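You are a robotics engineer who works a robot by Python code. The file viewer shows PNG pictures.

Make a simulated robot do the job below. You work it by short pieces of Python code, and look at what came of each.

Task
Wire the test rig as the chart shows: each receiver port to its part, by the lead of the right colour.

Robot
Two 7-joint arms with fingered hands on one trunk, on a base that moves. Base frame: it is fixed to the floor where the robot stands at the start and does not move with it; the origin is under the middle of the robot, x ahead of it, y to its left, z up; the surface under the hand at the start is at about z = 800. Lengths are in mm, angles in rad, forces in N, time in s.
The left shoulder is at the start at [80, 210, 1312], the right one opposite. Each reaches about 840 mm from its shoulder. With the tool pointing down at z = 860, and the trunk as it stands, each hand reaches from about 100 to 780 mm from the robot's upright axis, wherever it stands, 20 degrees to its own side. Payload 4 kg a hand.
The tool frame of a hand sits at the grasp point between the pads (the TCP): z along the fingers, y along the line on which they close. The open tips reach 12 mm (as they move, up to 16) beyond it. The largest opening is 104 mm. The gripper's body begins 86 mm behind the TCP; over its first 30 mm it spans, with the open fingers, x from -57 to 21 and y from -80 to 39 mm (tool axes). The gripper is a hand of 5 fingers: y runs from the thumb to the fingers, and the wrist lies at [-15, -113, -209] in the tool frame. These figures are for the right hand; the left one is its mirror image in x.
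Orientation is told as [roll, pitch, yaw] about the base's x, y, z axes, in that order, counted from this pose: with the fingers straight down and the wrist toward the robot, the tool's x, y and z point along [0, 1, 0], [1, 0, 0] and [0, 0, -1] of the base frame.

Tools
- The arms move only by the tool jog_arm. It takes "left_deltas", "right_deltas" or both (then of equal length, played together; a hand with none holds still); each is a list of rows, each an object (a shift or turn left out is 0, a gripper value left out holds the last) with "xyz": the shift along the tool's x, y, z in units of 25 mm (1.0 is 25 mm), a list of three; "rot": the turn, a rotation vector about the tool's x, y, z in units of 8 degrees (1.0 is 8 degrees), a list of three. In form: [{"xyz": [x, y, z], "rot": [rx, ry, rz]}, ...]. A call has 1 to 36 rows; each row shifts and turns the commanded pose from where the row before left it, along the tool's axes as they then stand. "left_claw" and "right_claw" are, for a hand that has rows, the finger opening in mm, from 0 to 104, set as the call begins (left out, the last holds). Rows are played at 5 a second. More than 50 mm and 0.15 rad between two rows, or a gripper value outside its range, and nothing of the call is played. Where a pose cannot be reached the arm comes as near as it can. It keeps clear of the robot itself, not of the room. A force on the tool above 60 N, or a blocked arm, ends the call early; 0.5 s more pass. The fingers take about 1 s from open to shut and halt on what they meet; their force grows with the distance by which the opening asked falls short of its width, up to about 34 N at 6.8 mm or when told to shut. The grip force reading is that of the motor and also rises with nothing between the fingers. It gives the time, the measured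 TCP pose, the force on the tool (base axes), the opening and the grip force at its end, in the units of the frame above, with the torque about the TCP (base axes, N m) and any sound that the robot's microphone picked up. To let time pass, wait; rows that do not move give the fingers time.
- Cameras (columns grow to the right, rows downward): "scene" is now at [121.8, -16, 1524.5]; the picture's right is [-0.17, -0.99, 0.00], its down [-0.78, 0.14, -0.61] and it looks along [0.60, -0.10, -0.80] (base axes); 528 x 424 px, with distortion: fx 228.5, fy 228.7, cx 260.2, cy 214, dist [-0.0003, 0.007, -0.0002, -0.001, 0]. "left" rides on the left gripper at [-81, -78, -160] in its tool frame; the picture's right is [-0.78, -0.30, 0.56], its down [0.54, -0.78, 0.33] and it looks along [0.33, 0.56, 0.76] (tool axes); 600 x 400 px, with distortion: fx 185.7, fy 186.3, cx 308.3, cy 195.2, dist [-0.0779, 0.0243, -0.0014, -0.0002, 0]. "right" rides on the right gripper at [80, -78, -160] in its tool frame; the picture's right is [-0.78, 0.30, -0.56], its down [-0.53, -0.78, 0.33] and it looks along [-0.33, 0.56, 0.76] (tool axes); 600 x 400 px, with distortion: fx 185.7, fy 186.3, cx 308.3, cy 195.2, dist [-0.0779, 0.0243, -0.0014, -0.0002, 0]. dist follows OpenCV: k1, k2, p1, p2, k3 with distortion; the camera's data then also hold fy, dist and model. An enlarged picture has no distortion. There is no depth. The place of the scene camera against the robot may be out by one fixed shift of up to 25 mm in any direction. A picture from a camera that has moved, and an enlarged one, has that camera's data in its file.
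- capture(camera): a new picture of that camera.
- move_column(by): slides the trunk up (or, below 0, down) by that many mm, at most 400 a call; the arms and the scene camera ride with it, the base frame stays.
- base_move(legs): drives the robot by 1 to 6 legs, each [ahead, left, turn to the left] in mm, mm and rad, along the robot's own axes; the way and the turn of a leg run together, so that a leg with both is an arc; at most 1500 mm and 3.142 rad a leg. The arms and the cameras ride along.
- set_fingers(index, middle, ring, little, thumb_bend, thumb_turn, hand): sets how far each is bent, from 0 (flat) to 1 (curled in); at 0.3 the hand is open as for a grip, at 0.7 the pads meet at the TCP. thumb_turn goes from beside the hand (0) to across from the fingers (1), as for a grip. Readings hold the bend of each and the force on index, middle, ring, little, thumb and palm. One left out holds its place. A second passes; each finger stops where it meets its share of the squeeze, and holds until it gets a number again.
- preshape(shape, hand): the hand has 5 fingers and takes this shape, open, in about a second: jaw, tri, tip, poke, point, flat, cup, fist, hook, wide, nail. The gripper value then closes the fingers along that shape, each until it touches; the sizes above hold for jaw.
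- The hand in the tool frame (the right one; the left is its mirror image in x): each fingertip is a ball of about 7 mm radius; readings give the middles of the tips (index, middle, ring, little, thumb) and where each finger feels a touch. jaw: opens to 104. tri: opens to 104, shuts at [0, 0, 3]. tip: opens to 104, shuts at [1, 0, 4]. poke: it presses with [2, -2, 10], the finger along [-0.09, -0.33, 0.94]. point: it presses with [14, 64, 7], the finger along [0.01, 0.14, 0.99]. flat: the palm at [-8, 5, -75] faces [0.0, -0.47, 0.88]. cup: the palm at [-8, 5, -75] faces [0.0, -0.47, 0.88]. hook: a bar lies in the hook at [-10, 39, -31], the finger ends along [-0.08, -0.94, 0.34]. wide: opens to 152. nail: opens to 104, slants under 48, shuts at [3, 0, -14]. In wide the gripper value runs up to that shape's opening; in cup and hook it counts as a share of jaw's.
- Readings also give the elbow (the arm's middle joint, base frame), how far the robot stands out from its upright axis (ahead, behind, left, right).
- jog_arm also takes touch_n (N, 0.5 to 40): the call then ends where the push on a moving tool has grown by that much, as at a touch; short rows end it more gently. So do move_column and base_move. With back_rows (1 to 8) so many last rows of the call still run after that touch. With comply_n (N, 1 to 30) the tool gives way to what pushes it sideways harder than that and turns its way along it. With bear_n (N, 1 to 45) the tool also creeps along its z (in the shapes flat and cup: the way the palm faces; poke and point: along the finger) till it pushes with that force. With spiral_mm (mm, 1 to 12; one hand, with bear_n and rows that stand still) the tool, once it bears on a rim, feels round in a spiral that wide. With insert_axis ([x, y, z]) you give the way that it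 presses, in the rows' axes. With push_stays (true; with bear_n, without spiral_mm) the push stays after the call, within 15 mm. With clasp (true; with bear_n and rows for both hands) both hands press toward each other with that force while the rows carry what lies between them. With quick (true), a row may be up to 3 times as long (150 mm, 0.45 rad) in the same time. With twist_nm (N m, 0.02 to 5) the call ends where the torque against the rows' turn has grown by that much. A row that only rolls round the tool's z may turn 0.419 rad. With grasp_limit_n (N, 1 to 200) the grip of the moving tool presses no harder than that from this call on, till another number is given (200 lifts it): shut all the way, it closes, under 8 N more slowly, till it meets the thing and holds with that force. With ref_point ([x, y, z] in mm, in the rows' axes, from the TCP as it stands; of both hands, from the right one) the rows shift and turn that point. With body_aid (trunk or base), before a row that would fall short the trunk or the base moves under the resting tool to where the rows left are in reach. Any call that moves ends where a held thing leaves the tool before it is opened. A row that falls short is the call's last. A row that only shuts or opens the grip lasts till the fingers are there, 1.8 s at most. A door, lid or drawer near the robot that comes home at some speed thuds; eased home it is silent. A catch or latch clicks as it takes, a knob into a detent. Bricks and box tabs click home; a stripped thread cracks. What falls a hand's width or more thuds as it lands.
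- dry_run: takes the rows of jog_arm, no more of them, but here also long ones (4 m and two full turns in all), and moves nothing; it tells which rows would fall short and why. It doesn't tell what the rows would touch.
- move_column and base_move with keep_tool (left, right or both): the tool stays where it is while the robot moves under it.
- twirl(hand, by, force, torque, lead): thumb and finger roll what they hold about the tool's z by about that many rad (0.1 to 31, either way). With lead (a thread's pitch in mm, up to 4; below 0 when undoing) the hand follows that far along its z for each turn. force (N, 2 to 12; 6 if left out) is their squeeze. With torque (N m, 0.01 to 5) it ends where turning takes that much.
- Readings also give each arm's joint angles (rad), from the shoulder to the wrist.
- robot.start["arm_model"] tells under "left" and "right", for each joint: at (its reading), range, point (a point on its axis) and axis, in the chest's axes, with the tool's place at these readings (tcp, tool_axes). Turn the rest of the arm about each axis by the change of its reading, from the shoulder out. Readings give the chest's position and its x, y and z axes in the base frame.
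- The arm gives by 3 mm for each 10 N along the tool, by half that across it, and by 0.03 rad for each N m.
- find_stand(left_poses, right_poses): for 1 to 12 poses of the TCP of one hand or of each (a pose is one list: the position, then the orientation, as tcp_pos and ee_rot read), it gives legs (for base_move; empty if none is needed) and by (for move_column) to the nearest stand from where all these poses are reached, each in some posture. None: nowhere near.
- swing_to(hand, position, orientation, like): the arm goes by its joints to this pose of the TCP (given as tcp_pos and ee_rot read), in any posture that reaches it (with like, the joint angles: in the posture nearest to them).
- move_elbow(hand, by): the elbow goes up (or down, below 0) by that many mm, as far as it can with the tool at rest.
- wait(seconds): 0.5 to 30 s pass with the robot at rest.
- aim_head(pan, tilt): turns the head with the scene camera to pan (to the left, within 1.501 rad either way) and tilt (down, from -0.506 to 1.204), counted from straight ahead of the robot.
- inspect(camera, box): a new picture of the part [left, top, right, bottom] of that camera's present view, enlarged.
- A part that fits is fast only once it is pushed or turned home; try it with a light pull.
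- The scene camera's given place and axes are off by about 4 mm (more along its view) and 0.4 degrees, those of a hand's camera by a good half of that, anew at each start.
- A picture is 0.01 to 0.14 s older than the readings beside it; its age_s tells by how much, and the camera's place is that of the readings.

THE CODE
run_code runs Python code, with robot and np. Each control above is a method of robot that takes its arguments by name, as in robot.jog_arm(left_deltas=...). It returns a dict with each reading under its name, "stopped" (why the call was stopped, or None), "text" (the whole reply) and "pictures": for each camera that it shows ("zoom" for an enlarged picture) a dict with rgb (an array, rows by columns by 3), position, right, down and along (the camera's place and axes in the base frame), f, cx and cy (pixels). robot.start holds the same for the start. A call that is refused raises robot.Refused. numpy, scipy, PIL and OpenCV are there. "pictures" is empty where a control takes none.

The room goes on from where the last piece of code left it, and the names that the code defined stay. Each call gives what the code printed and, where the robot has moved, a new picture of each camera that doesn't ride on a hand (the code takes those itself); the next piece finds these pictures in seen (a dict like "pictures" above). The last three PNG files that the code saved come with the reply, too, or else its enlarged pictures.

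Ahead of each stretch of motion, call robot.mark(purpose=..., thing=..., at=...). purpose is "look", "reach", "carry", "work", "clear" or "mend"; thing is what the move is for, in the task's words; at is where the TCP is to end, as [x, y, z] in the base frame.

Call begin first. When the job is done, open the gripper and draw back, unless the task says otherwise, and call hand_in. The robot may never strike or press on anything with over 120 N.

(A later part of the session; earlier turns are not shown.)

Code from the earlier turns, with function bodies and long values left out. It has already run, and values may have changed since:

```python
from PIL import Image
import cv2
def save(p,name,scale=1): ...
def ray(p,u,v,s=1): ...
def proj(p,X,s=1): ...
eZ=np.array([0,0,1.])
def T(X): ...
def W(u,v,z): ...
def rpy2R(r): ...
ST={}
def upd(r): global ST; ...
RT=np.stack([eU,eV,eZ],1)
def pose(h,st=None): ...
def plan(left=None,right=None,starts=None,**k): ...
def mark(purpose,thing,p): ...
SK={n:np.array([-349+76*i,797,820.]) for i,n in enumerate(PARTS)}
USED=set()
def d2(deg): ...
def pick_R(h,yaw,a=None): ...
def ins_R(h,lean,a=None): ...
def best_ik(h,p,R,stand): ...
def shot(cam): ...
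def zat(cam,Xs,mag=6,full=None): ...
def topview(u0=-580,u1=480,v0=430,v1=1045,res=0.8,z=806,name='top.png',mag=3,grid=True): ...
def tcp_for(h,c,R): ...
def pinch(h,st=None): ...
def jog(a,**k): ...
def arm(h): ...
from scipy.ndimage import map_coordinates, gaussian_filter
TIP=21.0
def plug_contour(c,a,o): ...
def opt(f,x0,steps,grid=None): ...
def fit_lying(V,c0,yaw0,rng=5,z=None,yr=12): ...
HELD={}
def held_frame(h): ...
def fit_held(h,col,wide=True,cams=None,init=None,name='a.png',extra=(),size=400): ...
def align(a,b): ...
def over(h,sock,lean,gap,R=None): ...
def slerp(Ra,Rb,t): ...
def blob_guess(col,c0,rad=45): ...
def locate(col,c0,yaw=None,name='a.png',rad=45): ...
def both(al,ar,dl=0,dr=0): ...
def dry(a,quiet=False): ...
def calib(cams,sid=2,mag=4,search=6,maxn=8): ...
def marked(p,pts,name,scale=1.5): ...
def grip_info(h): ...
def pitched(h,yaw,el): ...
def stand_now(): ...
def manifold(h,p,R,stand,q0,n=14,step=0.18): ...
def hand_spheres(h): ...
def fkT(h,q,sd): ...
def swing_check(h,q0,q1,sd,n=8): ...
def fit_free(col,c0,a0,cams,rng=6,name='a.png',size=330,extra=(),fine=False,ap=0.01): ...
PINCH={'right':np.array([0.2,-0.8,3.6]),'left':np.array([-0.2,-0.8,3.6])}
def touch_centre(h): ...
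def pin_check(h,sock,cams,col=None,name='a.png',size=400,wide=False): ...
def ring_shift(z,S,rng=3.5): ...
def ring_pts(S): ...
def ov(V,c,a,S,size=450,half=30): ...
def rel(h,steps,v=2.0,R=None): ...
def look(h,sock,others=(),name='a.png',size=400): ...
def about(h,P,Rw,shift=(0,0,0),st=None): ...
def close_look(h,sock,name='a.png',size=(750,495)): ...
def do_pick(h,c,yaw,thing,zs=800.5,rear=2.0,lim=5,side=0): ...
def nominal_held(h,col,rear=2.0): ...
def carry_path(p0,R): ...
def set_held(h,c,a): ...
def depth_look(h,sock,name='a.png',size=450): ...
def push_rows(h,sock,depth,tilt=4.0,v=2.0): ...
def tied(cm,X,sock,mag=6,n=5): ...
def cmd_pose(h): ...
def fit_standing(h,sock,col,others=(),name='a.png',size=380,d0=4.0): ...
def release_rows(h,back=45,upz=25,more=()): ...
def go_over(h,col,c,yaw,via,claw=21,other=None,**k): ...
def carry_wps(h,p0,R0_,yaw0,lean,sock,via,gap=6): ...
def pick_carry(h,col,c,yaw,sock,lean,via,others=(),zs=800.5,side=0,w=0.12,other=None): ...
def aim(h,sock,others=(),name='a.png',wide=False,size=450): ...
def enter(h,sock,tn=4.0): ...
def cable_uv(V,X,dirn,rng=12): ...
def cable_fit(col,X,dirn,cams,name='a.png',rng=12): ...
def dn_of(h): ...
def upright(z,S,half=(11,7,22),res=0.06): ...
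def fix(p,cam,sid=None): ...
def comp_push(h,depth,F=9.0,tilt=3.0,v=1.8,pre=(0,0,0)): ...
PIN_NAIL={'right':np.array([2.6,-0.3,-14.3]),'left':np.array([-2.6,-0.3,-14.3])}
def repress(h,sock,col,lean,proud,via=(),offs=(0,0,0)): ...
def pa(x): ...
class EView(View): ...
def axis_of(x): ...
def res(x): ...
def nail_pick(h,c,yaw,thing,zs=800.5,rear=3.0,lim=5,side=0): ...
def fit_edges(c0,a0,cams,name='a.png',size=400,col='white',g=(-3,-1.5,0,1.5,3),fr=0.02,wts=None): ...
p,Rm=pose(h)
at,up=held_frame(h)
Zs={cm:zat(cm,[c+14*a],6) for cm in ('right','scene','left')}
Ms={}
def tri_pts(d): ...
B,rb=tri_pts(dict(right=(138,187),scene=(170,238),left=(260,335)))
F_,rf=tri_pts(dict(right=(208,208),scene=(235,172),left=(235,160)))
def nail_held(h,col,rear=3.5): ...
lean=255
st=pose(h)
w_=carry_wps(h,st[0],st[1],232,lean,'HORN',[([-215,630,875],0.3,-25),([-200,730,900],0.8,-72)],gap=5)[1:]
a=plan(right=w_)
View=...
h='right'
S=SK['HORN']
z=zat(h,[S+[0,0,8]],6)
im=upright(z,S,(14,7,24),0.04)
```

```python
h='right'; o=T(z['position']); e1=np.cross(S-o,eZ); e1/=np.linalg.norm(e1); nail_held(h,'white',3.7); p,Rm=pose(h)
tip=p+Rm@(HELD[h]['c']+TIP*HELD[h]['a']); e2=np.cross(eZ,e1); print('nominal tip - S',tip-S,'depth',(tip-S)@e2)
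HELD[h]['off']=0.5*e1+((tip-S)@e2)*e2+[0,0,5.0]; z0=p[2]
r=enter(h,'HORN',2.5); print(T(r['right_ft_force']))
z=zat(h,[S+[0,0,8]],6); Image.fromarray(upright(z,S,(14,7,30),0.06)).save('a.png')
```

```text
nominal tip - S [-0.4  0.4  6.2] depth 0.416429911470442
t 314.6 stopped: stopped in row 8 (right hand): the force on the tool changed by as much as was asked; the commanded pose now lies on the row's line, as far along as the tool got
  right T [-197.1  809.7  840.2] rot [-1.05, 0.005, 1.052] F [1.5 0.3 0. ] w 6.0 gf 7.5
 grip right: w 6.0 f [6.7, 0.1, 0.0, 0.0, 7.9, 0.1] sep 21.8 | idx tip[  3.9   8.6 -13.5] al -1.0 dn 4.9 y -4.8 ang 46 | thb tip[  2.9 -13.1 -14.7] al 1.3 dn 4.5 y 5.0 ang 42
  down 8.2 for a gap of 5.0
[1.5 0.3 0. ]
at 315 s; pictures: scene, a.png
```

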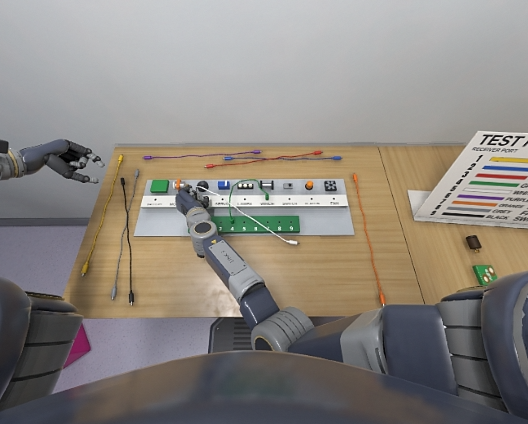

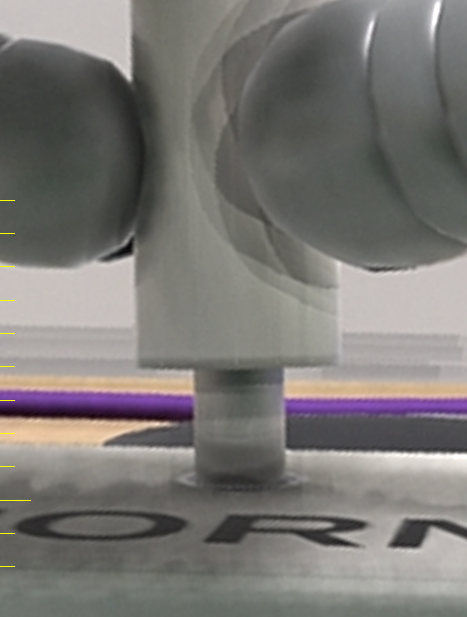

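```python
h='right'; z0=pose(h)[0][2]; mark('work','white lead into HORN',pose(h)[0]+[0,0,-7])
r=jog(comp_push(h,11.0,F=8,pre=(0.4,1.0,0)),touch_n=11); grip_info(h); print('down',z0-pose(h)[0][2])
z=zat(h,[S+[0,0,8]],6); Image.fromarray(upright(z,S,(14,7,30),0.06)).save('a.png')
```

```text
t 316.7 stopped: None
  right T [-196.3  811.8  833.7] rot [-1.052, -0.047, 1.052] F [ 2.8 -1.9  9.9] w 6.0 gf 11.9
 grip right: w 6.0 f [10.6, 0.0, 0.0, 0.0, 14.2, 0.0] sep 23.6 | idx tip[  5.    9.2 -13. ] al 0.2 dn 4.6 y -5.0 ang 43 | thb tip[  0.  -13.7 -15.4] al 5.3 dn 3.4 y 5.5 ang 32
down 6.5
at 317 s; pictures: scene, a.png
```

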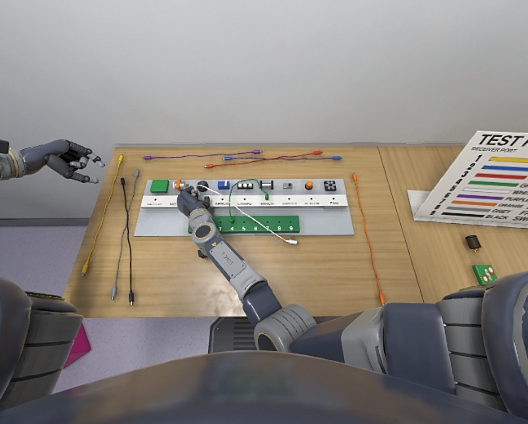

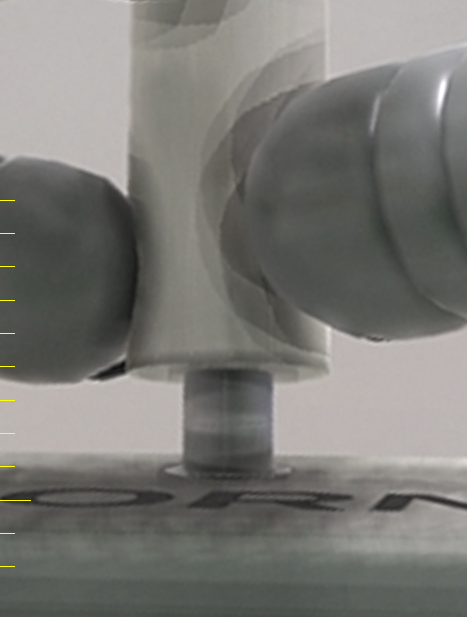

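```python
h='right'; z0=pose(h)[0][2]; l=d2(255); t=d2(345)
Rm=pose(h)[1]; d=Rm.T@(3.0*l+0.6*t)/25
r=jog({'right_deltas':[{'xyz':(d/3).tolist()}]*3}); grip_info(h); print('down',z0-pose(h)[0][2])
z=zat(h,[S+[0,0,8]],6); Image.fromarray(upright(z,S,(14,7,30),0.06)).save('a.png')
```

```text
t 317.8 stopped: None
  right T [-195.3  810.7  831.2] rot [-1.052, -0.047, 1.05] F [0.8 1.8 4.2] w 6.1 gf 12.1
 grip right: w 6.1 f [10.3, 0.0, 0.1, 0.0, 10.3, 0.0] sep 23.1 | idx tip[  5.    9.2 -13. ] al 1.5 dn 2.8 y -5.1 ang 29 | thb tip[  2.6 -13.6 -16. ] al 4.3 dn 4.0 y 5.9 ang 34
down 2.5
at 318 s; pictures: scene, a.png
```

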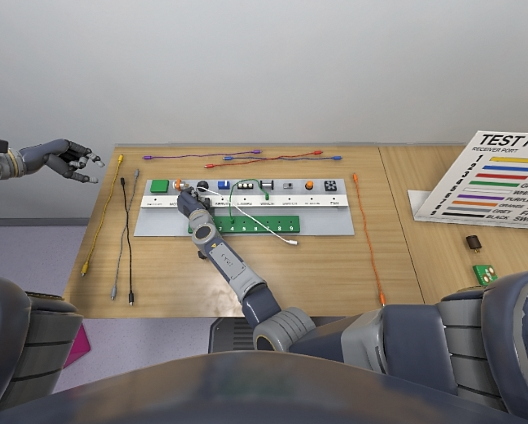

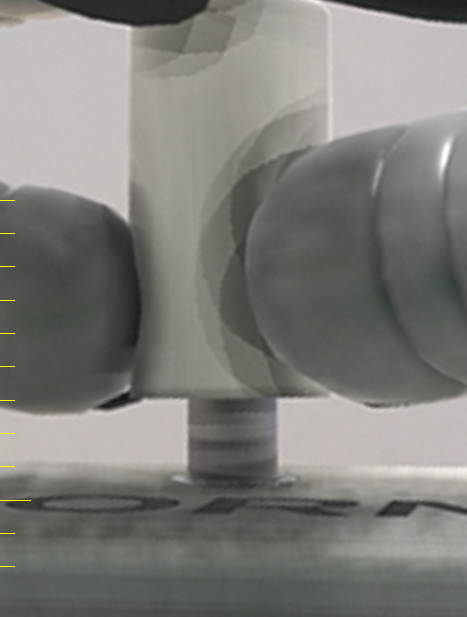

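```python
h='right'; z0=pose(h)[0][2]
r=jog(comp_push(h,8.0,F=7,tilt=1.0),touch_n=9); grip_info(h); print('down',z0-pose(h)[0][2])
z=zat(h,[S+[0,0,8]],6); Image.fromarray(upright(z,S,(14,7,30),0.06)).save('a.png')
```

```text
t 323.4 stopped: stopped in row 6 (right hand): the force on the tool changed by as much as was asked; the commanded pose now lies on the row's line, as far along as the tool got
  right T [-196.1  809.7  828.8] rot [-1.049, -0.063, 1.049] F [ 1.4 -0.9  2.8] w 5.9 gf 12.0
 grip right: w 5.9 f [10.2, 0.1, 0.0, 0.1, 15.9, 0.0] sep 22.7 | idx tip[  5.    9.2 -13. ] al 0.4 dn 3.2 y -5.5 ang 31 | thb tip[  2.8 -13.3 -15.1] al 4.7 dn 3.1 y 5.2 ang 31
down 2.400000000000091
at 323 s; pictures: scene, a.png
```

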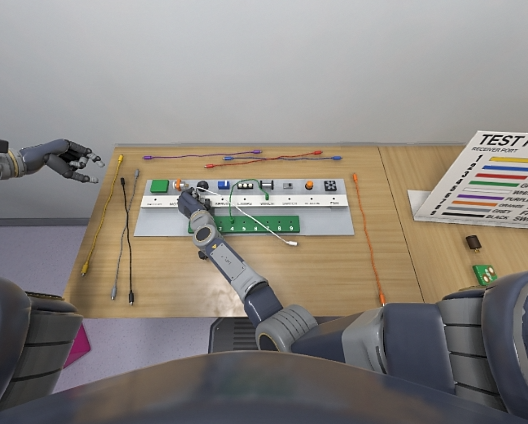

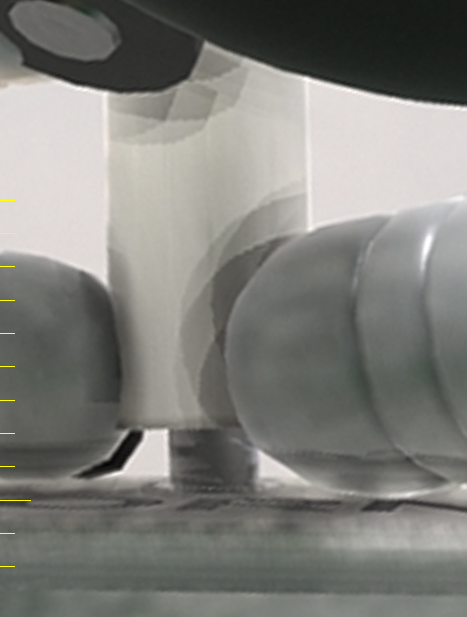

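```python
h='right'; Ri=ins_R(h,255); pn=S+[0,0,3.6+24+3.0]+1.2*Ri[:,1]+0.5*d2(255); st=cmd_pose(h); p,Rm=pose(h)
mark('work','white lead into HORN',tcp_for(h,pn,Ri))
r=jog(plan(right=[(p+[0,0,0.5],Rm,0.4),(p+[0,0,8],Ri,6),(tcp_for(h,pn,Ri),Ri,7)],starts={h:st},sm=1),right_claw=17); print(pinch(h)-S,ST['right_finger forces'])
r=jog({'right_deltas':[{}]*3},right_claw=0,grasp_limit_n=14); grip_info(h)
z=zat(h,[S+[0,0,14]],6); im0=upright(z,S,(16,5,42),0.08); z0=pose(h)[0][2]
r=jog(comp_push(h,9.0,F=7,tilt=2.0),touch_n=11); grip_info(h); print('down',z0-pose(h)[0][2])
z=zat(h,[S+[0,0,14]],6); Image.fromarray(np.hstack([im0,upright(z,S,(16,5,42),0.08)])).save('a.png')
```

```text
t 326.1 stopped: None
  right T [-192.8  813.4  847.4] rot [-1.051, 0.0, 1.051] F [-0.1 -0.2 -0.2] w 16.3 gf 0.0
[ 0.  -0.7 29.8] [0.0, 0.1, 0.0, 0.0, 0.0, 0.1]
t 328.1 stopped: None
  right T [-193.   813.2  847.3] rot [-1.051, 0.0, 1.051] F [-0.7 -0.4  0.3] w 7.3 gf 6.3
 grip right: w 7.3 f [5.9, 0.1, 0.1, 0.0, 5.5, 0.1] sep 23.0 | idx tip[  2.6  10.1 -14. ] al 0.6 dn -0.6 y -4.9 ang -7 | thb tip[  1.7 -12.7 -16.7] al 3.3 dn -0.2 y 6.0 ang -1
t 329.9 stopped: None
  right T [-193.4  814.4  841.3] rot [-1.049, -0.036, 1.051] F [-1.9  1.5  6.7] w 7.7 gf 13.7
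  ! heard: snap
 grip right: w 7.7 f [12.3, 0.0, 0.1, 0.0, 11.5, 0.1] sep 21.8 | idx tip[  4.2   9.5 -13.8] al -0.5 dn -0.7 y -3.9 ang -11 | thb tip[  1.  -11.9 -16.5] al 1.7 dn -0.2 y 6.2 ang -2
down 6.0
at 330 s; pictures: scene, a.png
```

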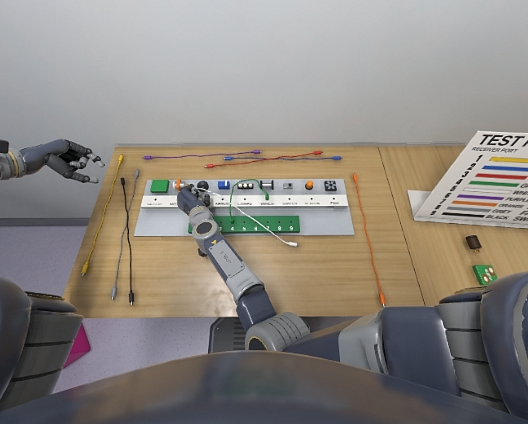

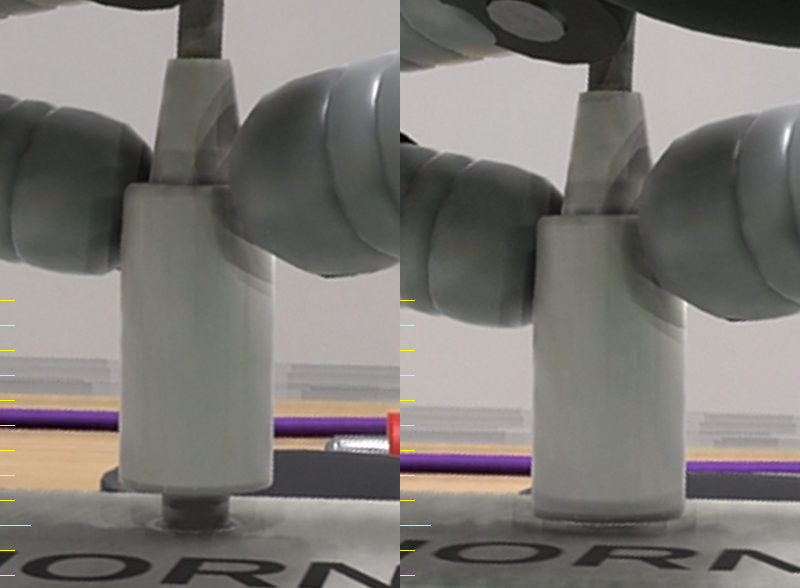

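```python
USED.add('HORN')
cw,yw=locate('white',[122,650],None,'a.png',40)
topview(-300,400,520,900,0.6)
sn=stand_now(); print(sn)
```

```text
white at [110.8 646.1 806.8] yaw 349.4 score 0.61
(np.float64(-0.5126631612333887), np.float64(306.50414867575694), np.float64(1295.9), np.float64(-0.15419845291448506))
at 330 s; pictures: a.png, top.png
```

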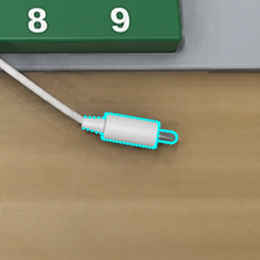

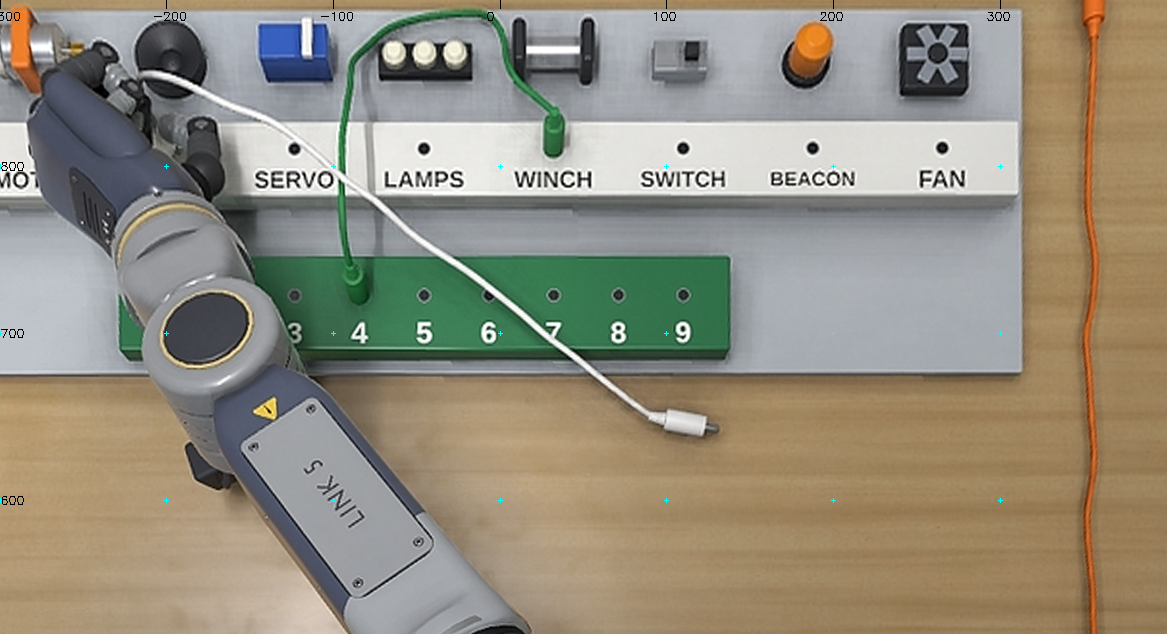

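```python
Rs=pitched('right',215,-10); ps=np.array([370,600,1010.])
ar,end=release_rows('right',back=85,upz=45,more=[(tcp_for('right',[-120,640,985],slerp(ins_R('right',255),Rs,0.25)),slerp(ins_R('right',255),Rs,0.25),36),(ps,Rs,44)])
Rl=pick_R('left',345); tip_idx=np.array([110.8,646.1,0])+17*d2(79)+[0,0,836]
pl=tip_idx-Rl@np.array([-1.0,33,5]); 
al=plan(left=[(np.array([-200,680,990.]),Rl,40),(pl+[-25,0,60],Rl,40),(pl,Rl,16)])
print(len(ar['right_deltas']),len(al['left_deltas']))
a=both(al,ar,dl=max(0,len(ar['right_deltas'])+4-len(al['left_deltas'])))
print(len(a['left_deltas'])); ok=dry(a)
```

```text
26 20
30
 dry: every row is in reach
at 330 s; pictures: scene
```

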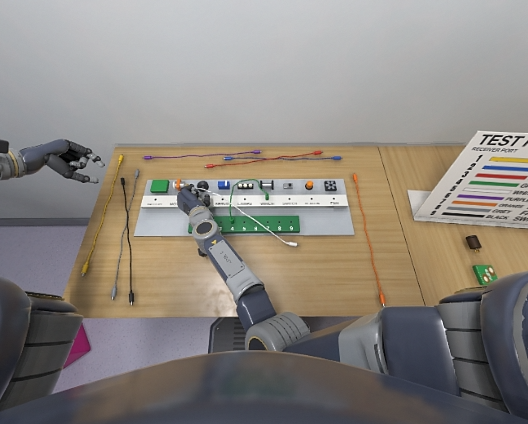

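```python
mark('reach','white lead',pl); r=robot.preshape(shape='nail',hand='left'); upd(r); PINCH['left']=PIN_NAIL['left']
ar,end=release_rows('right',back=85,upz=45,more=[(tcp_for('right',[-120,640,985],slerp(ins_R('right',255),Rs,0.25)),slerp(ins_R('right',255),Rs,0.25),36),(ps,Rs,44)])
a=both(al,ar,dl=13); mark('clear','white lead in HORN',ps)
r=jog(a,right_claw=21,left_claw=52); arm('left'); arm('right'); print(r['left_fingertips'])
V=View(zat('left',[cw],5),'white'); c2,y2,sc=fit_lying(V,cw,yw,6,z=806.7,yr=12); print(c2,y2,sc); Image.fromarray(V.overlay(c2,d2(y2),450,55)).save('a.png')
save(zat('scene',[[-120,780,840]],4),'b.png',1.4)
```

```text
t 339.4 stopped: None
  left T [102.9 632.8 841.6] rot [-0.524, 0.002, -0.518] F [ 0.3 -0.2 -0.3] w 52.5 gf 0.1
  right T [ 372.5  600.9 1009.4] rot [0.352, 0.0, 0.355] F [-1.4  0.6 -0.8] w 21.6 gf 0.0
  left q [1.28, 0.28, -2.29, 1.71, 0.01, -0.73, 1.04] elbow [-300.7  400.6 1009.7]
  right q [1.85, 1.66, -2.01, 1.77, 2.4, -0.97, -1.03] elbow [ 495.1  285.2 1330.5]
[[-0.3, 33.0, -11.0], [9.5, -3.7, -46.8], [25.4, -8.3, -55.6], [36.3, -9.0, -62.2], [-1.7, -34.0, -12.4]]
[113.1 645.1 806.7] 348.72304702956575 0.2790636309056872
at 339 s; pictures: scene, a.png, b.png
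```

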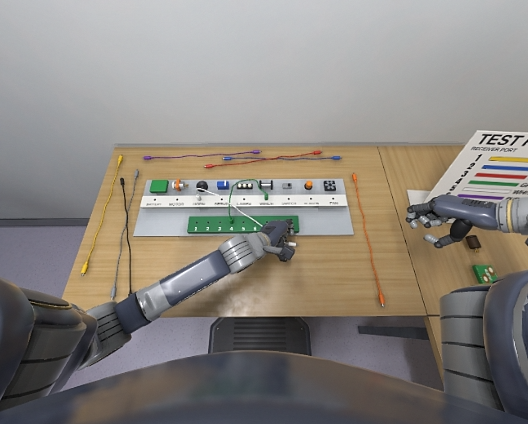

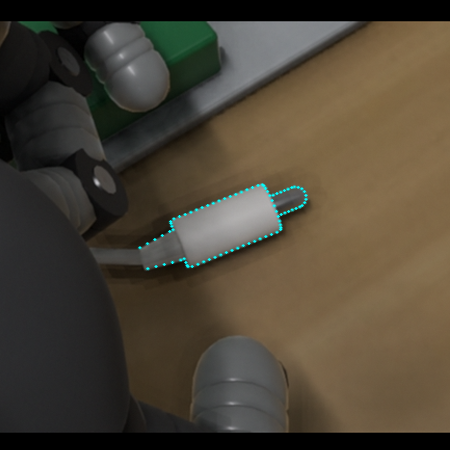

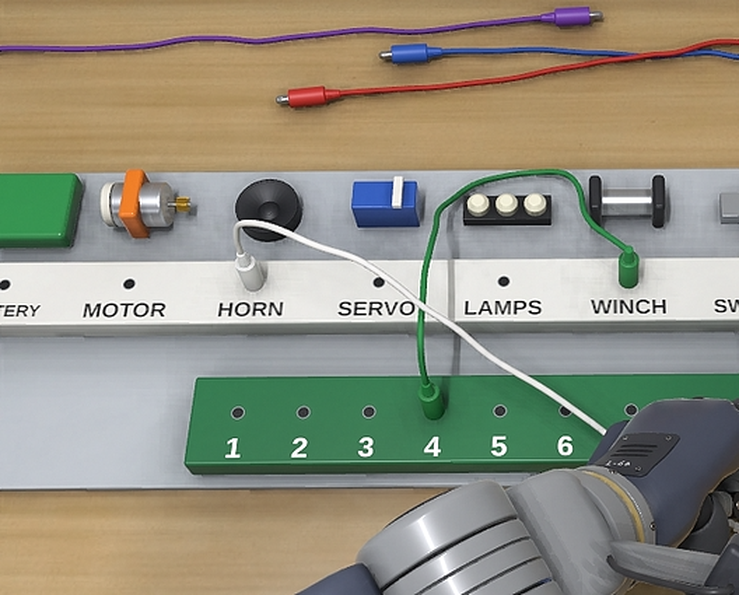

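```python
h='left'; R=pick_R(h,347); it=np.array([-0.3,33.0,-11.0]); n_=d2(77); b=c2-5*d2(347); b[2]=0
P=lambda s,z: b+s*n_+[0,0,z]-R@it
mark('reach','white lead',P(-7,809.5))
r=jog(plan(left=[(P(16,826),R,12),(P(14.5,816),R,6),(P(8,810),R,5),(P(-7,809.5),R,7)],sm=1),touch_n=5); print(r['left_finger forces'],r.get('left_touch'))
V=View(zat('left',[c2-19*n_],5),'white'); c3,y3,sc=fit_lying(V,c2-19*n_,340,8,z=806.7,yr=24); print(c3,y3,sc); Image.fromarray(V.overlay(c3,d2(y3),450,55)).save('a.png')
```

```text
t 342.4 stopped: None
  left T [103.6 605.4 799.2] rot [-0.518, 0.0, -0.49] F [-0.6  0.  -0.9] w 52.5 gf 0.1
[0.0, 0.0, 0.0, 0.0, 0.0, 0.0] None
[108.5 623.  806.7] 342.68724213927044 0.26718332371616915
at 343 s; pictures: scene, a.png
```

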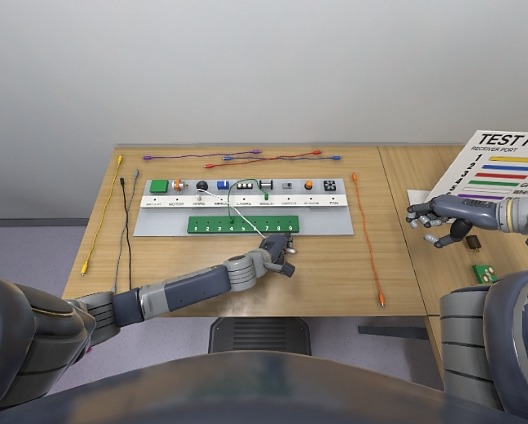

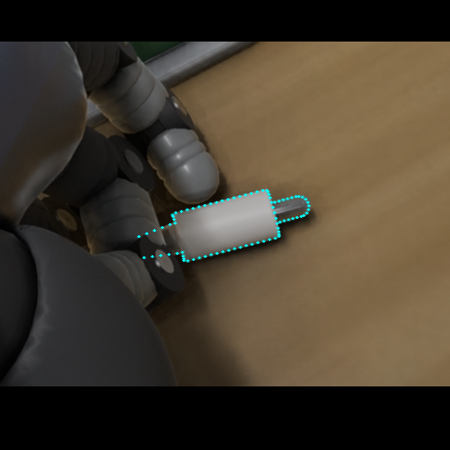

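```python
h='left'; R=pick_R(h,y3); g=c3-6.5*d2(y3)+1.0*R[:,1]; g[2]=809.3; p,Rm=pose(h)
mark('reach','white lead',tcp_for(h,g,R))
r=jog(plan(left=[(p+[1,3,8],Rm,6),(tcp_for(h,g+[0,0,8],R),R,9)],sm=1))
r=jog(plan(left=[(tcp_for(h,g,R),R,4)],sm=1),left_claw=21,touch_n=7); print(' down: pinch',pinch(h),r[h+'_finger forces'],r.get(h+'_touch'))
if not r['stopped'] and r[h+'_finger forces'][0]<2.5:
    dn=(pose(h)[1].T@-eZ).tolist()
    r=robot.jog_arm(**{h+'_deltas':[{}]*2},bear_n=3,insert_axis=dn); upd(r); print(' on table: pinch',pinch(h),r[h+'_finger forces'],r.get(h+'_touch'))
    r=robot.jog_arm(**{h+'_deltas':[{}]*4,h+'_claw':0},grasp_limit_n=6,bear_n=3,insert_axis=dn); upd(r); print(' shut: pinch',pinch(h)); grip_info(h)
V=EView(zat('left',[c3],5),'white'); c4,y4,sc=fit_lying(V,c3,y3,3.4,z=806.7,yr=6); print(c4,y4,sc,'rear',(c4-pinch(h))@d2(y4)); Image.fromarray(V.overlay(c4,d2(y4),450,45)).save('a.png')
nail_held(h,'white',6.5); sn=stand_now()
for lean in (-60,-75,-90,-105):
    tg,Rn=over(h,'P5',lean,6); b=best_ik(h,tg,Rn,sn); print(lean,round(b[0],2),np.round(b[1],2).tolist(),'cam',tg+Rn@np.array([-81,-78,-160.]))
```

```text
t 344.0 stopped: None
  left T [108.1 623.4 803.7] rot [-0.532, -0.001, -0.554] F [ 0.  -1.6 -0.3] w 52.5 gf 0.0
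t 345.4 stopped: None
  left T [105.  625.  796.5] rot [-0.521, 0.0, -0.563] F [-0.2  0.7  1.6] w 23.8 gf 8.3
 down: pinch [100.3 626.1 810.2] [0.3, 0.0, 0.1, 0.0, 0.0, 0.1] [[2.2, 53.5, -34.4], None, None, None, None]
 on table: pinch [102.7 626.7 808.7] [2.6, 0.1, 0.0, 0.0, 1.7, 0.0] [[2.0, 54.1, -35.1], None, None, None, [1.0, -20.2, -7.4]]
 shut: pinch [101.5 626.8 807. ]
 grip left: w 8.3 f [5.3, 0.0, 0.0, 0.0, 5.1, 0.0] sep 22.2 | idx tip[ -3.8   9.3 -13.8] al -1.4 dn 2.1 y -3.9 ang 28 | thb tip[ -3.7 -12.8 -15.7] al -0.1 dn 1.4 y 4.8 ang 17
[104.3 625.9 806.7] 337.05058392876674 0.5577489412801374 rear 2.915988721368839
-60 0.71 [0.32, -0.44, -0.71, 1.63, -1.25, -0.26, -0.21] cam [-26.  531.  860.9]
-75 0.77 [-0.19, -0.38, -0.25, 1.69, -0.04, -0.16, -1.3] cam [-74.3 532.6 860.9]
-90 0.75 [-0.91, -0.4, 0.37, 1.69, 0.96, -0.23, -2.11] cam [-120.5  546.7  860.9]
-105 0.28 [-0.18, -0.26, 0.09, 1.63, 1.23, -0.86, -2.72] cam [-161.4  572.2  860.9]
at 348 s; pictures: scene, a.png
```

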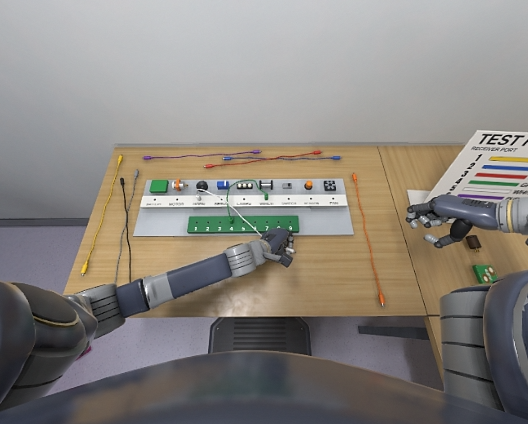

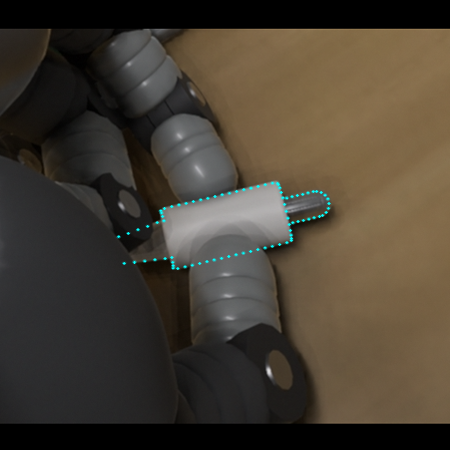

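```python
def aim2(h,sock,name='a.png',rng=1.6,wide=False,showimg=True):
    H=HELD[h]; col=H['col']; p,Rm=pose(h); c0=p+Rm@H['c']; a0=Rm@H['a']; S=SK[sock]
    z=zat(h,[c0+8*a0],6); z0=dict(z); pr_=TIE.get(h,np.zeros(3)); d,sc,x=ring_shift(z,S+pr_,rng); d=d+pr_; print('  tie',d,'score %.2f'%sc)
    if sc<0.2: d=pr_
    z['position']=z['position']-W(*d); V=EView(z,col); H['tie']=d
    at,up=held_frame(h); U=Rm@up; Y=Rm[:,1]; ray_=c0-V.o; ray_/=np.linalg.norm(ray_); e1=np.cross(ray_,eZ); e1/=np.linalg.norm(e1); e2=np.cross(eZ,e1)
    def pa(x): a=a0+np.radians(x[2])*e1+np.radians(x[3])*e2; a/=np.linalg.norm(a); return c0+x[0]*a0+x[1]*e1,a
    f=lambda x,mm: V.score(*pa(x),mm)-0.0005*(x[0]**2+x[1]**2)-0.0002*x[3]**2-0.0001*x[2]**2
    x,sc=opt(f,np.zeros(4),[1,.7,2,3],[np.arange(-5,5.1,1.25),np.arange(-3.6,3.7,1.2),[-6,0,6],[-16,-8,0,8,16] if wide else [0]])
    c,a=pa(x); tip=c+TIP*a; H['off']=tip-S; H['e']=(e1,e2); H['lean']=(np.degrees(a@e1),np.degrees(a@e2)); H['fit']=(c,a)
    print('  fit along,side,lean side,lean depth',x,'score %.2f'%sc,'| tip - socket: side %.1f depth %.1f up %.1f'%((tip-S)@e1,(tip-S)@e2,(tip-S)[2]),'pin leans side %.1f depth %.1f'%H['lean'])
    if showimg:
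        half=(13,6,30); res=0.065; im=upright(z,S,half,res); o=V.o; e=np.cross(S-o,eZ); e/=np.linalg.norm(e); nrm=np.cross(eZ,e); im2=im.copy()
        for X,colr in((plug_contour(c,a,o)[0],(0,255,255)),(np.array(ring_pts(S)),(255,0,255))):
            Xp=o+(X-o)*(((S-o)@nrm)/((X-o)@nrm))[:,None]
            for q in Xp: cv2.circle(im2,(int(((q-S)@e+half[0])/res*16),int((half[2]-(q-S)[2])/res*16)),16,colr,-1,cv2.LINE_AA,4)
        Image.fromarray(np.hstack([im,im2])).save(name)
    return c,a
TIE={'right':np.zeros(3),'left':np.zeros(3)}
h='left'; nail_held(h,'white',3.0); HELD[h]['c']=HELD[h]['c']+0.7*held_frame(h)[1]; lean=-58; st=cmd_pose(h)
w_=carry_wps(h,pose(h)[0],st[1],-17,lean,'P5',[([85,660,880],0.1,-12),([45,770,950],0.35,-35),([-5,850,965],0.65,-58),([-35,790,945],0.9,-80),([-42,725,905],1,-90)],gap=5)
a=plan(left=w_,starts={h:st}); print(len(a['left_deltas']))
if dry(a,True):
    mark('carry','white lead to port 5',w_[-1][0]); r=jog(a,grasp_limit_n=14); grip_info(h); arm(h)
    if not r['stopped'] and ST['left_finger forces'][0]>1: aim2(h,'P5',wide=True)
save(zat('scene',[[-90,780,840]],4),'b.png',1.4)
```

```text
25
t 352.9 stopped: None
  left T [-48.1 728.  847.1] rot [1.051, 0.0, -1.269] F [ 0.1 -0.1 -0.1] w 5.2 gf 6.2
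 grip left: w 5.2 f [7.0, 0.0, 0.0, 0.0, 7.0, 0.0] sep 22.2 | idx tip[ -3.9   8.5 -13.6] al -0.7 dn 0.4 y -4.5 ang 5 | thb tip[ -3.  -13.6 -15.2] al 1.0 dn 2.2 y 5.7 ang 21
  left q [0.54, 0.74, -2.35, 1.61, -0.65, -1.37, 0.75] elbow [-325.2  562.6 1082.8]
  tie [-1.7 -0.2  0.1] score 0.30
  fit along,side,lean side,lean depth [ 2.6 -0.2 -2.4 -0.9] score 0.58 | tip - socket: side -0.1 depth 2.1 up 3.0 pin leans side -2.5 depth -0.7
at 353 s; pictures: scene, a.png, b.png
```

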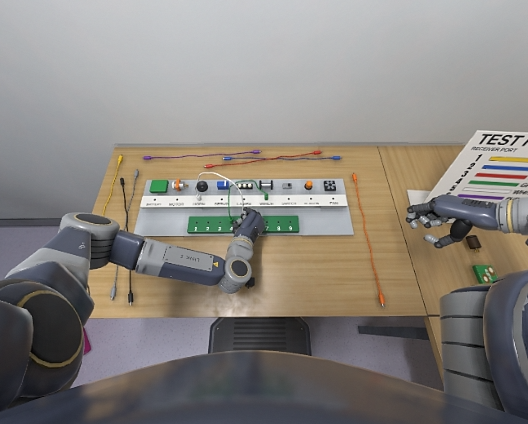

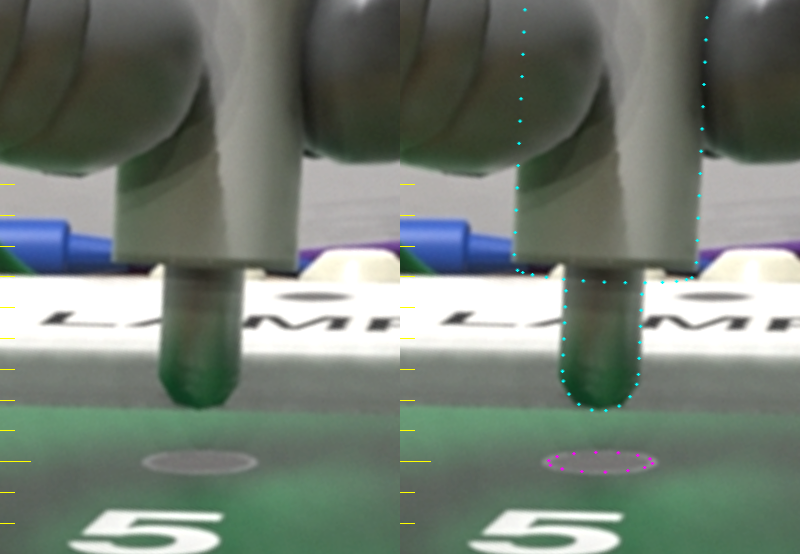

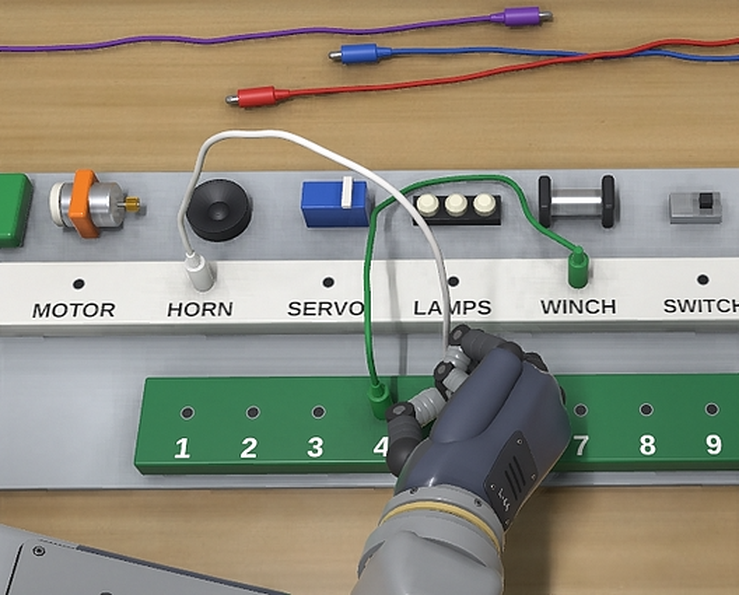

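```python
def rim_fit(z,S,c,a,draw=None,res=0.05,span=2.6):
    """near rim of the barrel's front face on the upright plane through S: returns side, height, view angle to the face, rms"""
    o=T(z['position']); e=np.cross(S-o,eZ); e/=np.linalg.norm(e); nrm=np.cross(eZ,e); F0=c+12*a; F0=o+(F0-o)*((S-o)@nrm)/((F0-o)@nrm); x0=(F0-S)@e; z0=(F0-S)[2]; sl=(a@e)/(-a[2])
    xs=np.arange(-5.4,5.41,0.3); zs=np.arange(span+0.6,-span,-res); X,Z=np.meshgrid(xs,zs); Xr=X-sl*Z; Zr=Z+sl*X
    q=proj(z,(S+(x0+Xr).reshape(-1,1)*e+(z0+Zr).reshape(-1,1)*eZ)@RT.T).reshape(X.shape+(2,)).astype(np.float32)
    im=cv2.remap(z['rgb'].astype(np.float32),q[...,0],q[...,1],cv2.INTER_CUBIC); im=np.log(np.maximum(im,0)+25); im=gaussian_filter(im,(2.2,0.6,0))
    G=np.linalg.norm(im[2:]-im[:-2],axis=2)/(2*res); zg=zs[1:-1]; Gs=G/(G+0.5)
    prev=np.maximum.accumulate(Gs,axis=0); prev=np.vstack([np.zeros((9,len(xs))),prev[:-9]]); Sx=Gs-0.7*prev      # the first edge from above counts most
    sh=np.sqrt(1-(xs/6.0)**2); best=None
    for k in np.arange(-1.6,1.9,0.04):
        for s_ in (-0.02,0,0.02):
            zz=np.arange(-span+0.3,span,res)[:,None]-k*sh+s_*xs; idx=np.clip(np.round((zg[0]-zz)/res).astype(int),0,len(zg)-1); sc=Sx[idx,np.arange(len(xs))].mean(1); j=sc.argmax()
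            if best is None or sc[j]>best[0]: best=(sc[j],k,-span+0.3+j*res,s_)
    sc,k,zc,s_=best; el=np.degrees(np.arctan2(o[2]-F0[2],np.linalg.norm((F0-o)[:2]))); th_=np.degrees(np.arcsin(k/6))
    pts=S+(x0+xs)[:,None]*e+(z0+zc-k*sh+(s_+sl)*xs)[:,None]*eZ
    return dict(face=z0+zc,lean=th_-el,k=k,el=el,sc=sc,pts=pts)
h='left'; S=SK['P5']; z=zat(h,[S+[0,0,12]],6); z['position']=z['position']-W(*HELD[h]['tie']); rf=rim_fit(z,S,*HELD[h]['fit']); print({k:round(v,2) for k,v in rf.items() if k!='pts'})
def up_draw(z,S,sets,half=(13,6,30),res=0.065):
    im=upright(z,S,half,res).copy(); o=T(z['position']); e=np.cross(S-o,eZ); e/=np.linalg.norm(e); nrm=np.cross(eZ,e)
    for X,colr in sets:
        X=np.array(X); Xp=o+(X-o)*(((S-o)@nrm)/((X-o)@nrm))[:,None]
        for q in Xp: cv2.circle(im,(int(((q-S)@e+half[0])/res*16),int((half[2]-(q-S)[2])/res*16)),14,colr,-1,cv2.LINE_AA,4)
    return im
Image.fromarray(np.hstack([up_draw(z,S,[],(9,3,18),0.04),up_draw(z,S,[(rf['pts'][::2],(0,255,255))],(9,3,18),0.04)])).save('a.png')
```

```text
{'face': np.float64(13.33), 'lean': np.float64(-6.1), 'k': np.float64(0.08), 'el': np.float64(6.86), 'sc': np.float64(0.53)}
at 353 s; pictures: a.png
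```

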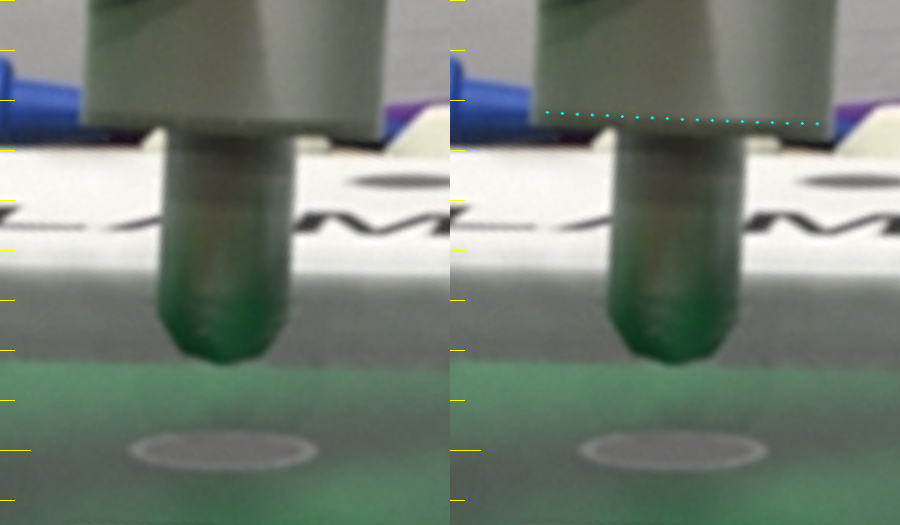

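```python
def set_lean(h,sock,ld):
    H=HELD[h]; c,a=H['fit']; e1,e2=H['e']; lev=(c-pinch(h))@a; P=c-lev*a; a2=-eZ+np.tan(np.radians(H['lean'][0]))*e1+np.tan(np.radians(ld))*e2; a2/=np.linalg.norm(a2)
    H['fit']=(P+lev*a2,a2); H['lean']=(H['lean'][0],ld); H['off']=P+(lev+TIP)*a2-SK[sock]; H['lev']=lev+TIP
    print('  tip - socket: side %.1f depth %.1f up %.1f; lever %.1f'%(H['off']@e1,H['off']@e2,H['off'][2],H['lev']))
def enter2(h,sock,tn=3.0,deep=4.5):
    H=HELD[h]; p,Rm=pose(h); off=H['off']; c,a=H['fit']; e1,e2=H['e']; S=SK[sock]; tip=S+off; gap=off[2]; sh=-off*[1,1,0]
    Rs=align(-eZ+np.tan(np.radians(H['lean'][0]))*e1,-eZ)      # square the side lean about the tip
    p1,R1=about(h,tip,Rs,sh+[0,0,-max(gap-1.5,0.3)]); p2=about(h,tip,Rs,sh+[0,0,-gap-2.0])[0]; p3=p2+[0,0,2.0-deep]+e2*np.tan(np.radians(H['lean'][1]))*(H['lev']-2)
    mark('work','%s lead into %s'%(H['col'],sock),p3); H['z0']=p[2]-gap
    r=jog(plan(**{h:[(p1,R1,2.5),(p2,R1,1.5),(p3,R1,1.5)]},sm=1),touch_n=tn); grip_info(h); print('  in by %.1f, moved'%(H['z0']-pose(h)[0][2]),pose(h)[0]-p,'planned',p3-p); return r
def check_in(h,sock,name='a.png',d0=3.0):
    H=HELD[h]; S=SK[sock]; z=zat(h,[S+[0,0,10]],6); z['position']=z['position']-W(*H['tie']); V=EView(z,H['col']); e1,e2=H['e']
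    def pa(x): a=-eZ+np.radians(x[2])*e1; a/=np.linalg.norm(a); return S+x[1]*e1-(TIP-x[0])*a,a
    def f(x,mm):
        c,a=pa(x); P,N,K=plug_contour(c,a,V.o); k=(K==0); sig=max(0.8,mm*z['f']/np.linalg.norm(c-V.o)); M=V.maps(sig); uv=V.pr(P[k]); nn=V.pr(P[k]+0.1*N[k])-uv; nn/=np.linalg.norm(nn,axis=1)[:,None]+1e-9
        e=np.linalg.norm(V.samp(M,uv-nn*sig)[:,:3]-V.samp(M,uv+nn*sig)[:,:3],axis=1); return np.mean(e/(e+20))
    x,sc=opt(f,[d0,0,0],[.7,.5,2],[np.arange(-2,2.1,1),np.arange(-2,2.1,1),[-4,0,4]]); c,a=pa(x); rf=rim_fit(z,S,c,a)
    print('  seen: depth %.1f (rim %.1f) side %.1f, pin leans side %.1f depth %.1f'%(x[0],9.5-rf['face'],x[1],x[2],rf['lean']))
    Image.fromarray(np.hstack([up_draw(z,S,[]),up_draw(z,S,[(plug_contour(c,a,V.o)[0],(0,255,255)),(rf['pts'][::2],(255,255,0))])])).save(name); return 9.5-rf['face'],x,rf['lean']
h='left'; set_lean(h,'P5',-6.1); r=enter2(h,'P5'); check_in(h,'P5',d0=HELD[h]['z0']-pose(h)[0][2])
```

```text
tip - socket: side -0.1 depth -0.4 up 3.1; lever 26.7
t 355.2 stopped: stopped in row 7 (left hand): the force on the tool changed by as much as was asked; the commanded pose now lies on the row's line, as far along as the tool got
  left T [-47.6 723.9 839.8] rot [1.03, -0.04, -1.266] F [0.4 1.  2.2] w 4.8 gf 11.9
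 grip left: w 4.8 f [11.2, 0.0, 0.0, 0.0, 10.1, 0.0] sep 23.5 | idx tip[ -3.    9.8 -13. ] al 1.2 dn 1.6 y -5.5 ang 17 | thb tip[ -3.  -13.6 -15.2] al 1.5 dn 2.5 y 5.0 ang 26
  in by 4.2, moved [ 0.5 -4.1 -7.3] planned [-0.5 -2.4 -7.7]
  seen: depth 1.5 (rim 0.2) side 1.0, pin leans side -1.1 depth 0.9
at 355 s; pictures: scene, a.png
```

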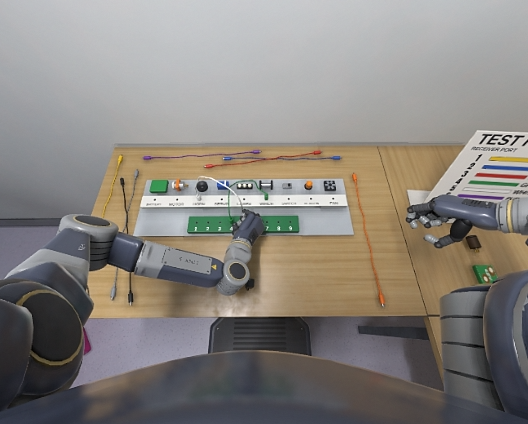

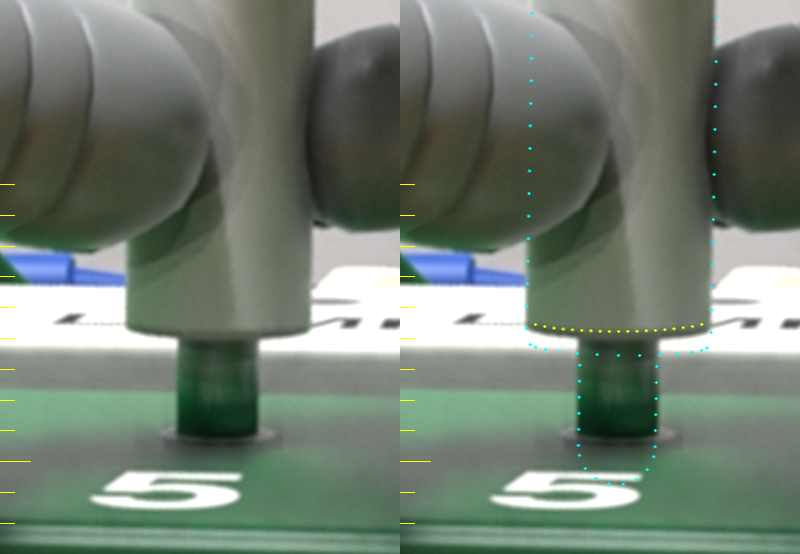

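```python
h='left'; S=SK['P5']; z0=pose(h)[0][2]
r=jog(comp_push(h,11.0,F=6,tilt=2.0),touch_n=11); grip_info(h); print('down',z0-pose(h)[0][2])
z=zat(h,[S+[0,0,10]],6); Image.fromarray(upright(z,S,(14,6,34),0.07)).save('a.png')
```

```text
t 357.4 stopped: stopped in row 8 (left hand): the force on the tool changed by as much as was asked; the commanded pose now lies on the row's line, as far along as the tool got
  left T [-46.3 723.8 834.5] rot [1.026, -0.076, -1.272] F [3.3 1.3 1.6] w 4.1 gf 13.6
 grip left: w 4.1 f [15.3, 0.1, 0.0, 0.0, 12.0, 0.0] sep 21.7 | idx tip[-11.4   7.5 -13.2] al 2.5 dn 6.4 y -3.5 ang 61 | thb tip[ -0.4 -11.1 -14.8] al 4.8 dn 2.2 y 3.3 ang 33
down 5.2999999999999545
at 357 s; pictures: scene, a.png
```

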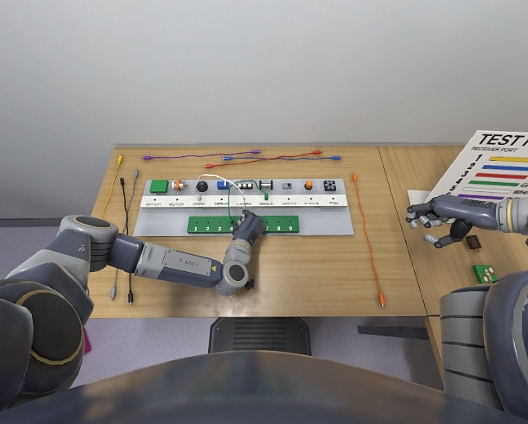

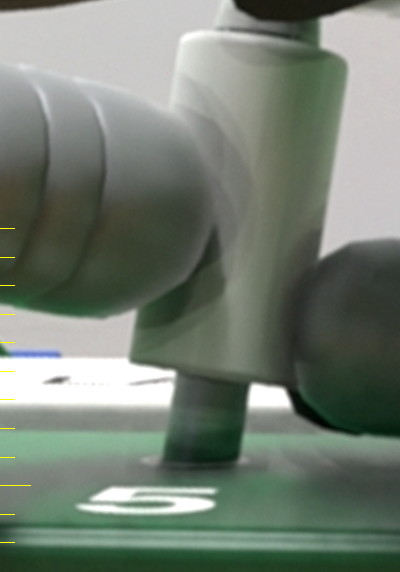

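```python
h='left'; Ri=RT.T@rpy2R([1.04,-0.02,-1.267]); tg=np.array([-48.3,725.2,851.3]); st=cmd_pose(h); p,Rm=pose(h)
mark('mend','white lead into port 5',tg)
r=jog(plan(left=[(np.array([-47.3,724.0,837.0]),Ri,1.6),(np.array([-47.8,724.5,846.0]),Ri,6),(tg,Ri,6)],starts={h:st},sm=1),left_claw=13); print(pinch(h)-S,ST['left_finger forces'])
z=zat(h,[S+[0,0,16]],6); im0=upright(z,S,(16,5,46),0.09); Image.fromarray(im0).save('a.png')
```

```text
t 359.0 stopped: None
  left T [-49.4 726.1 852.7] rot [1.047, -0.017, -1.268] F [ 0.2  0.1 -0.3] w 14.4 gf 0.1
[ 1.5 -0.8 35.2] [0.1, 0.1, 0.1, 0.1, 0.1, 0.1]
at 359 s; pictures: scene, a.png
```

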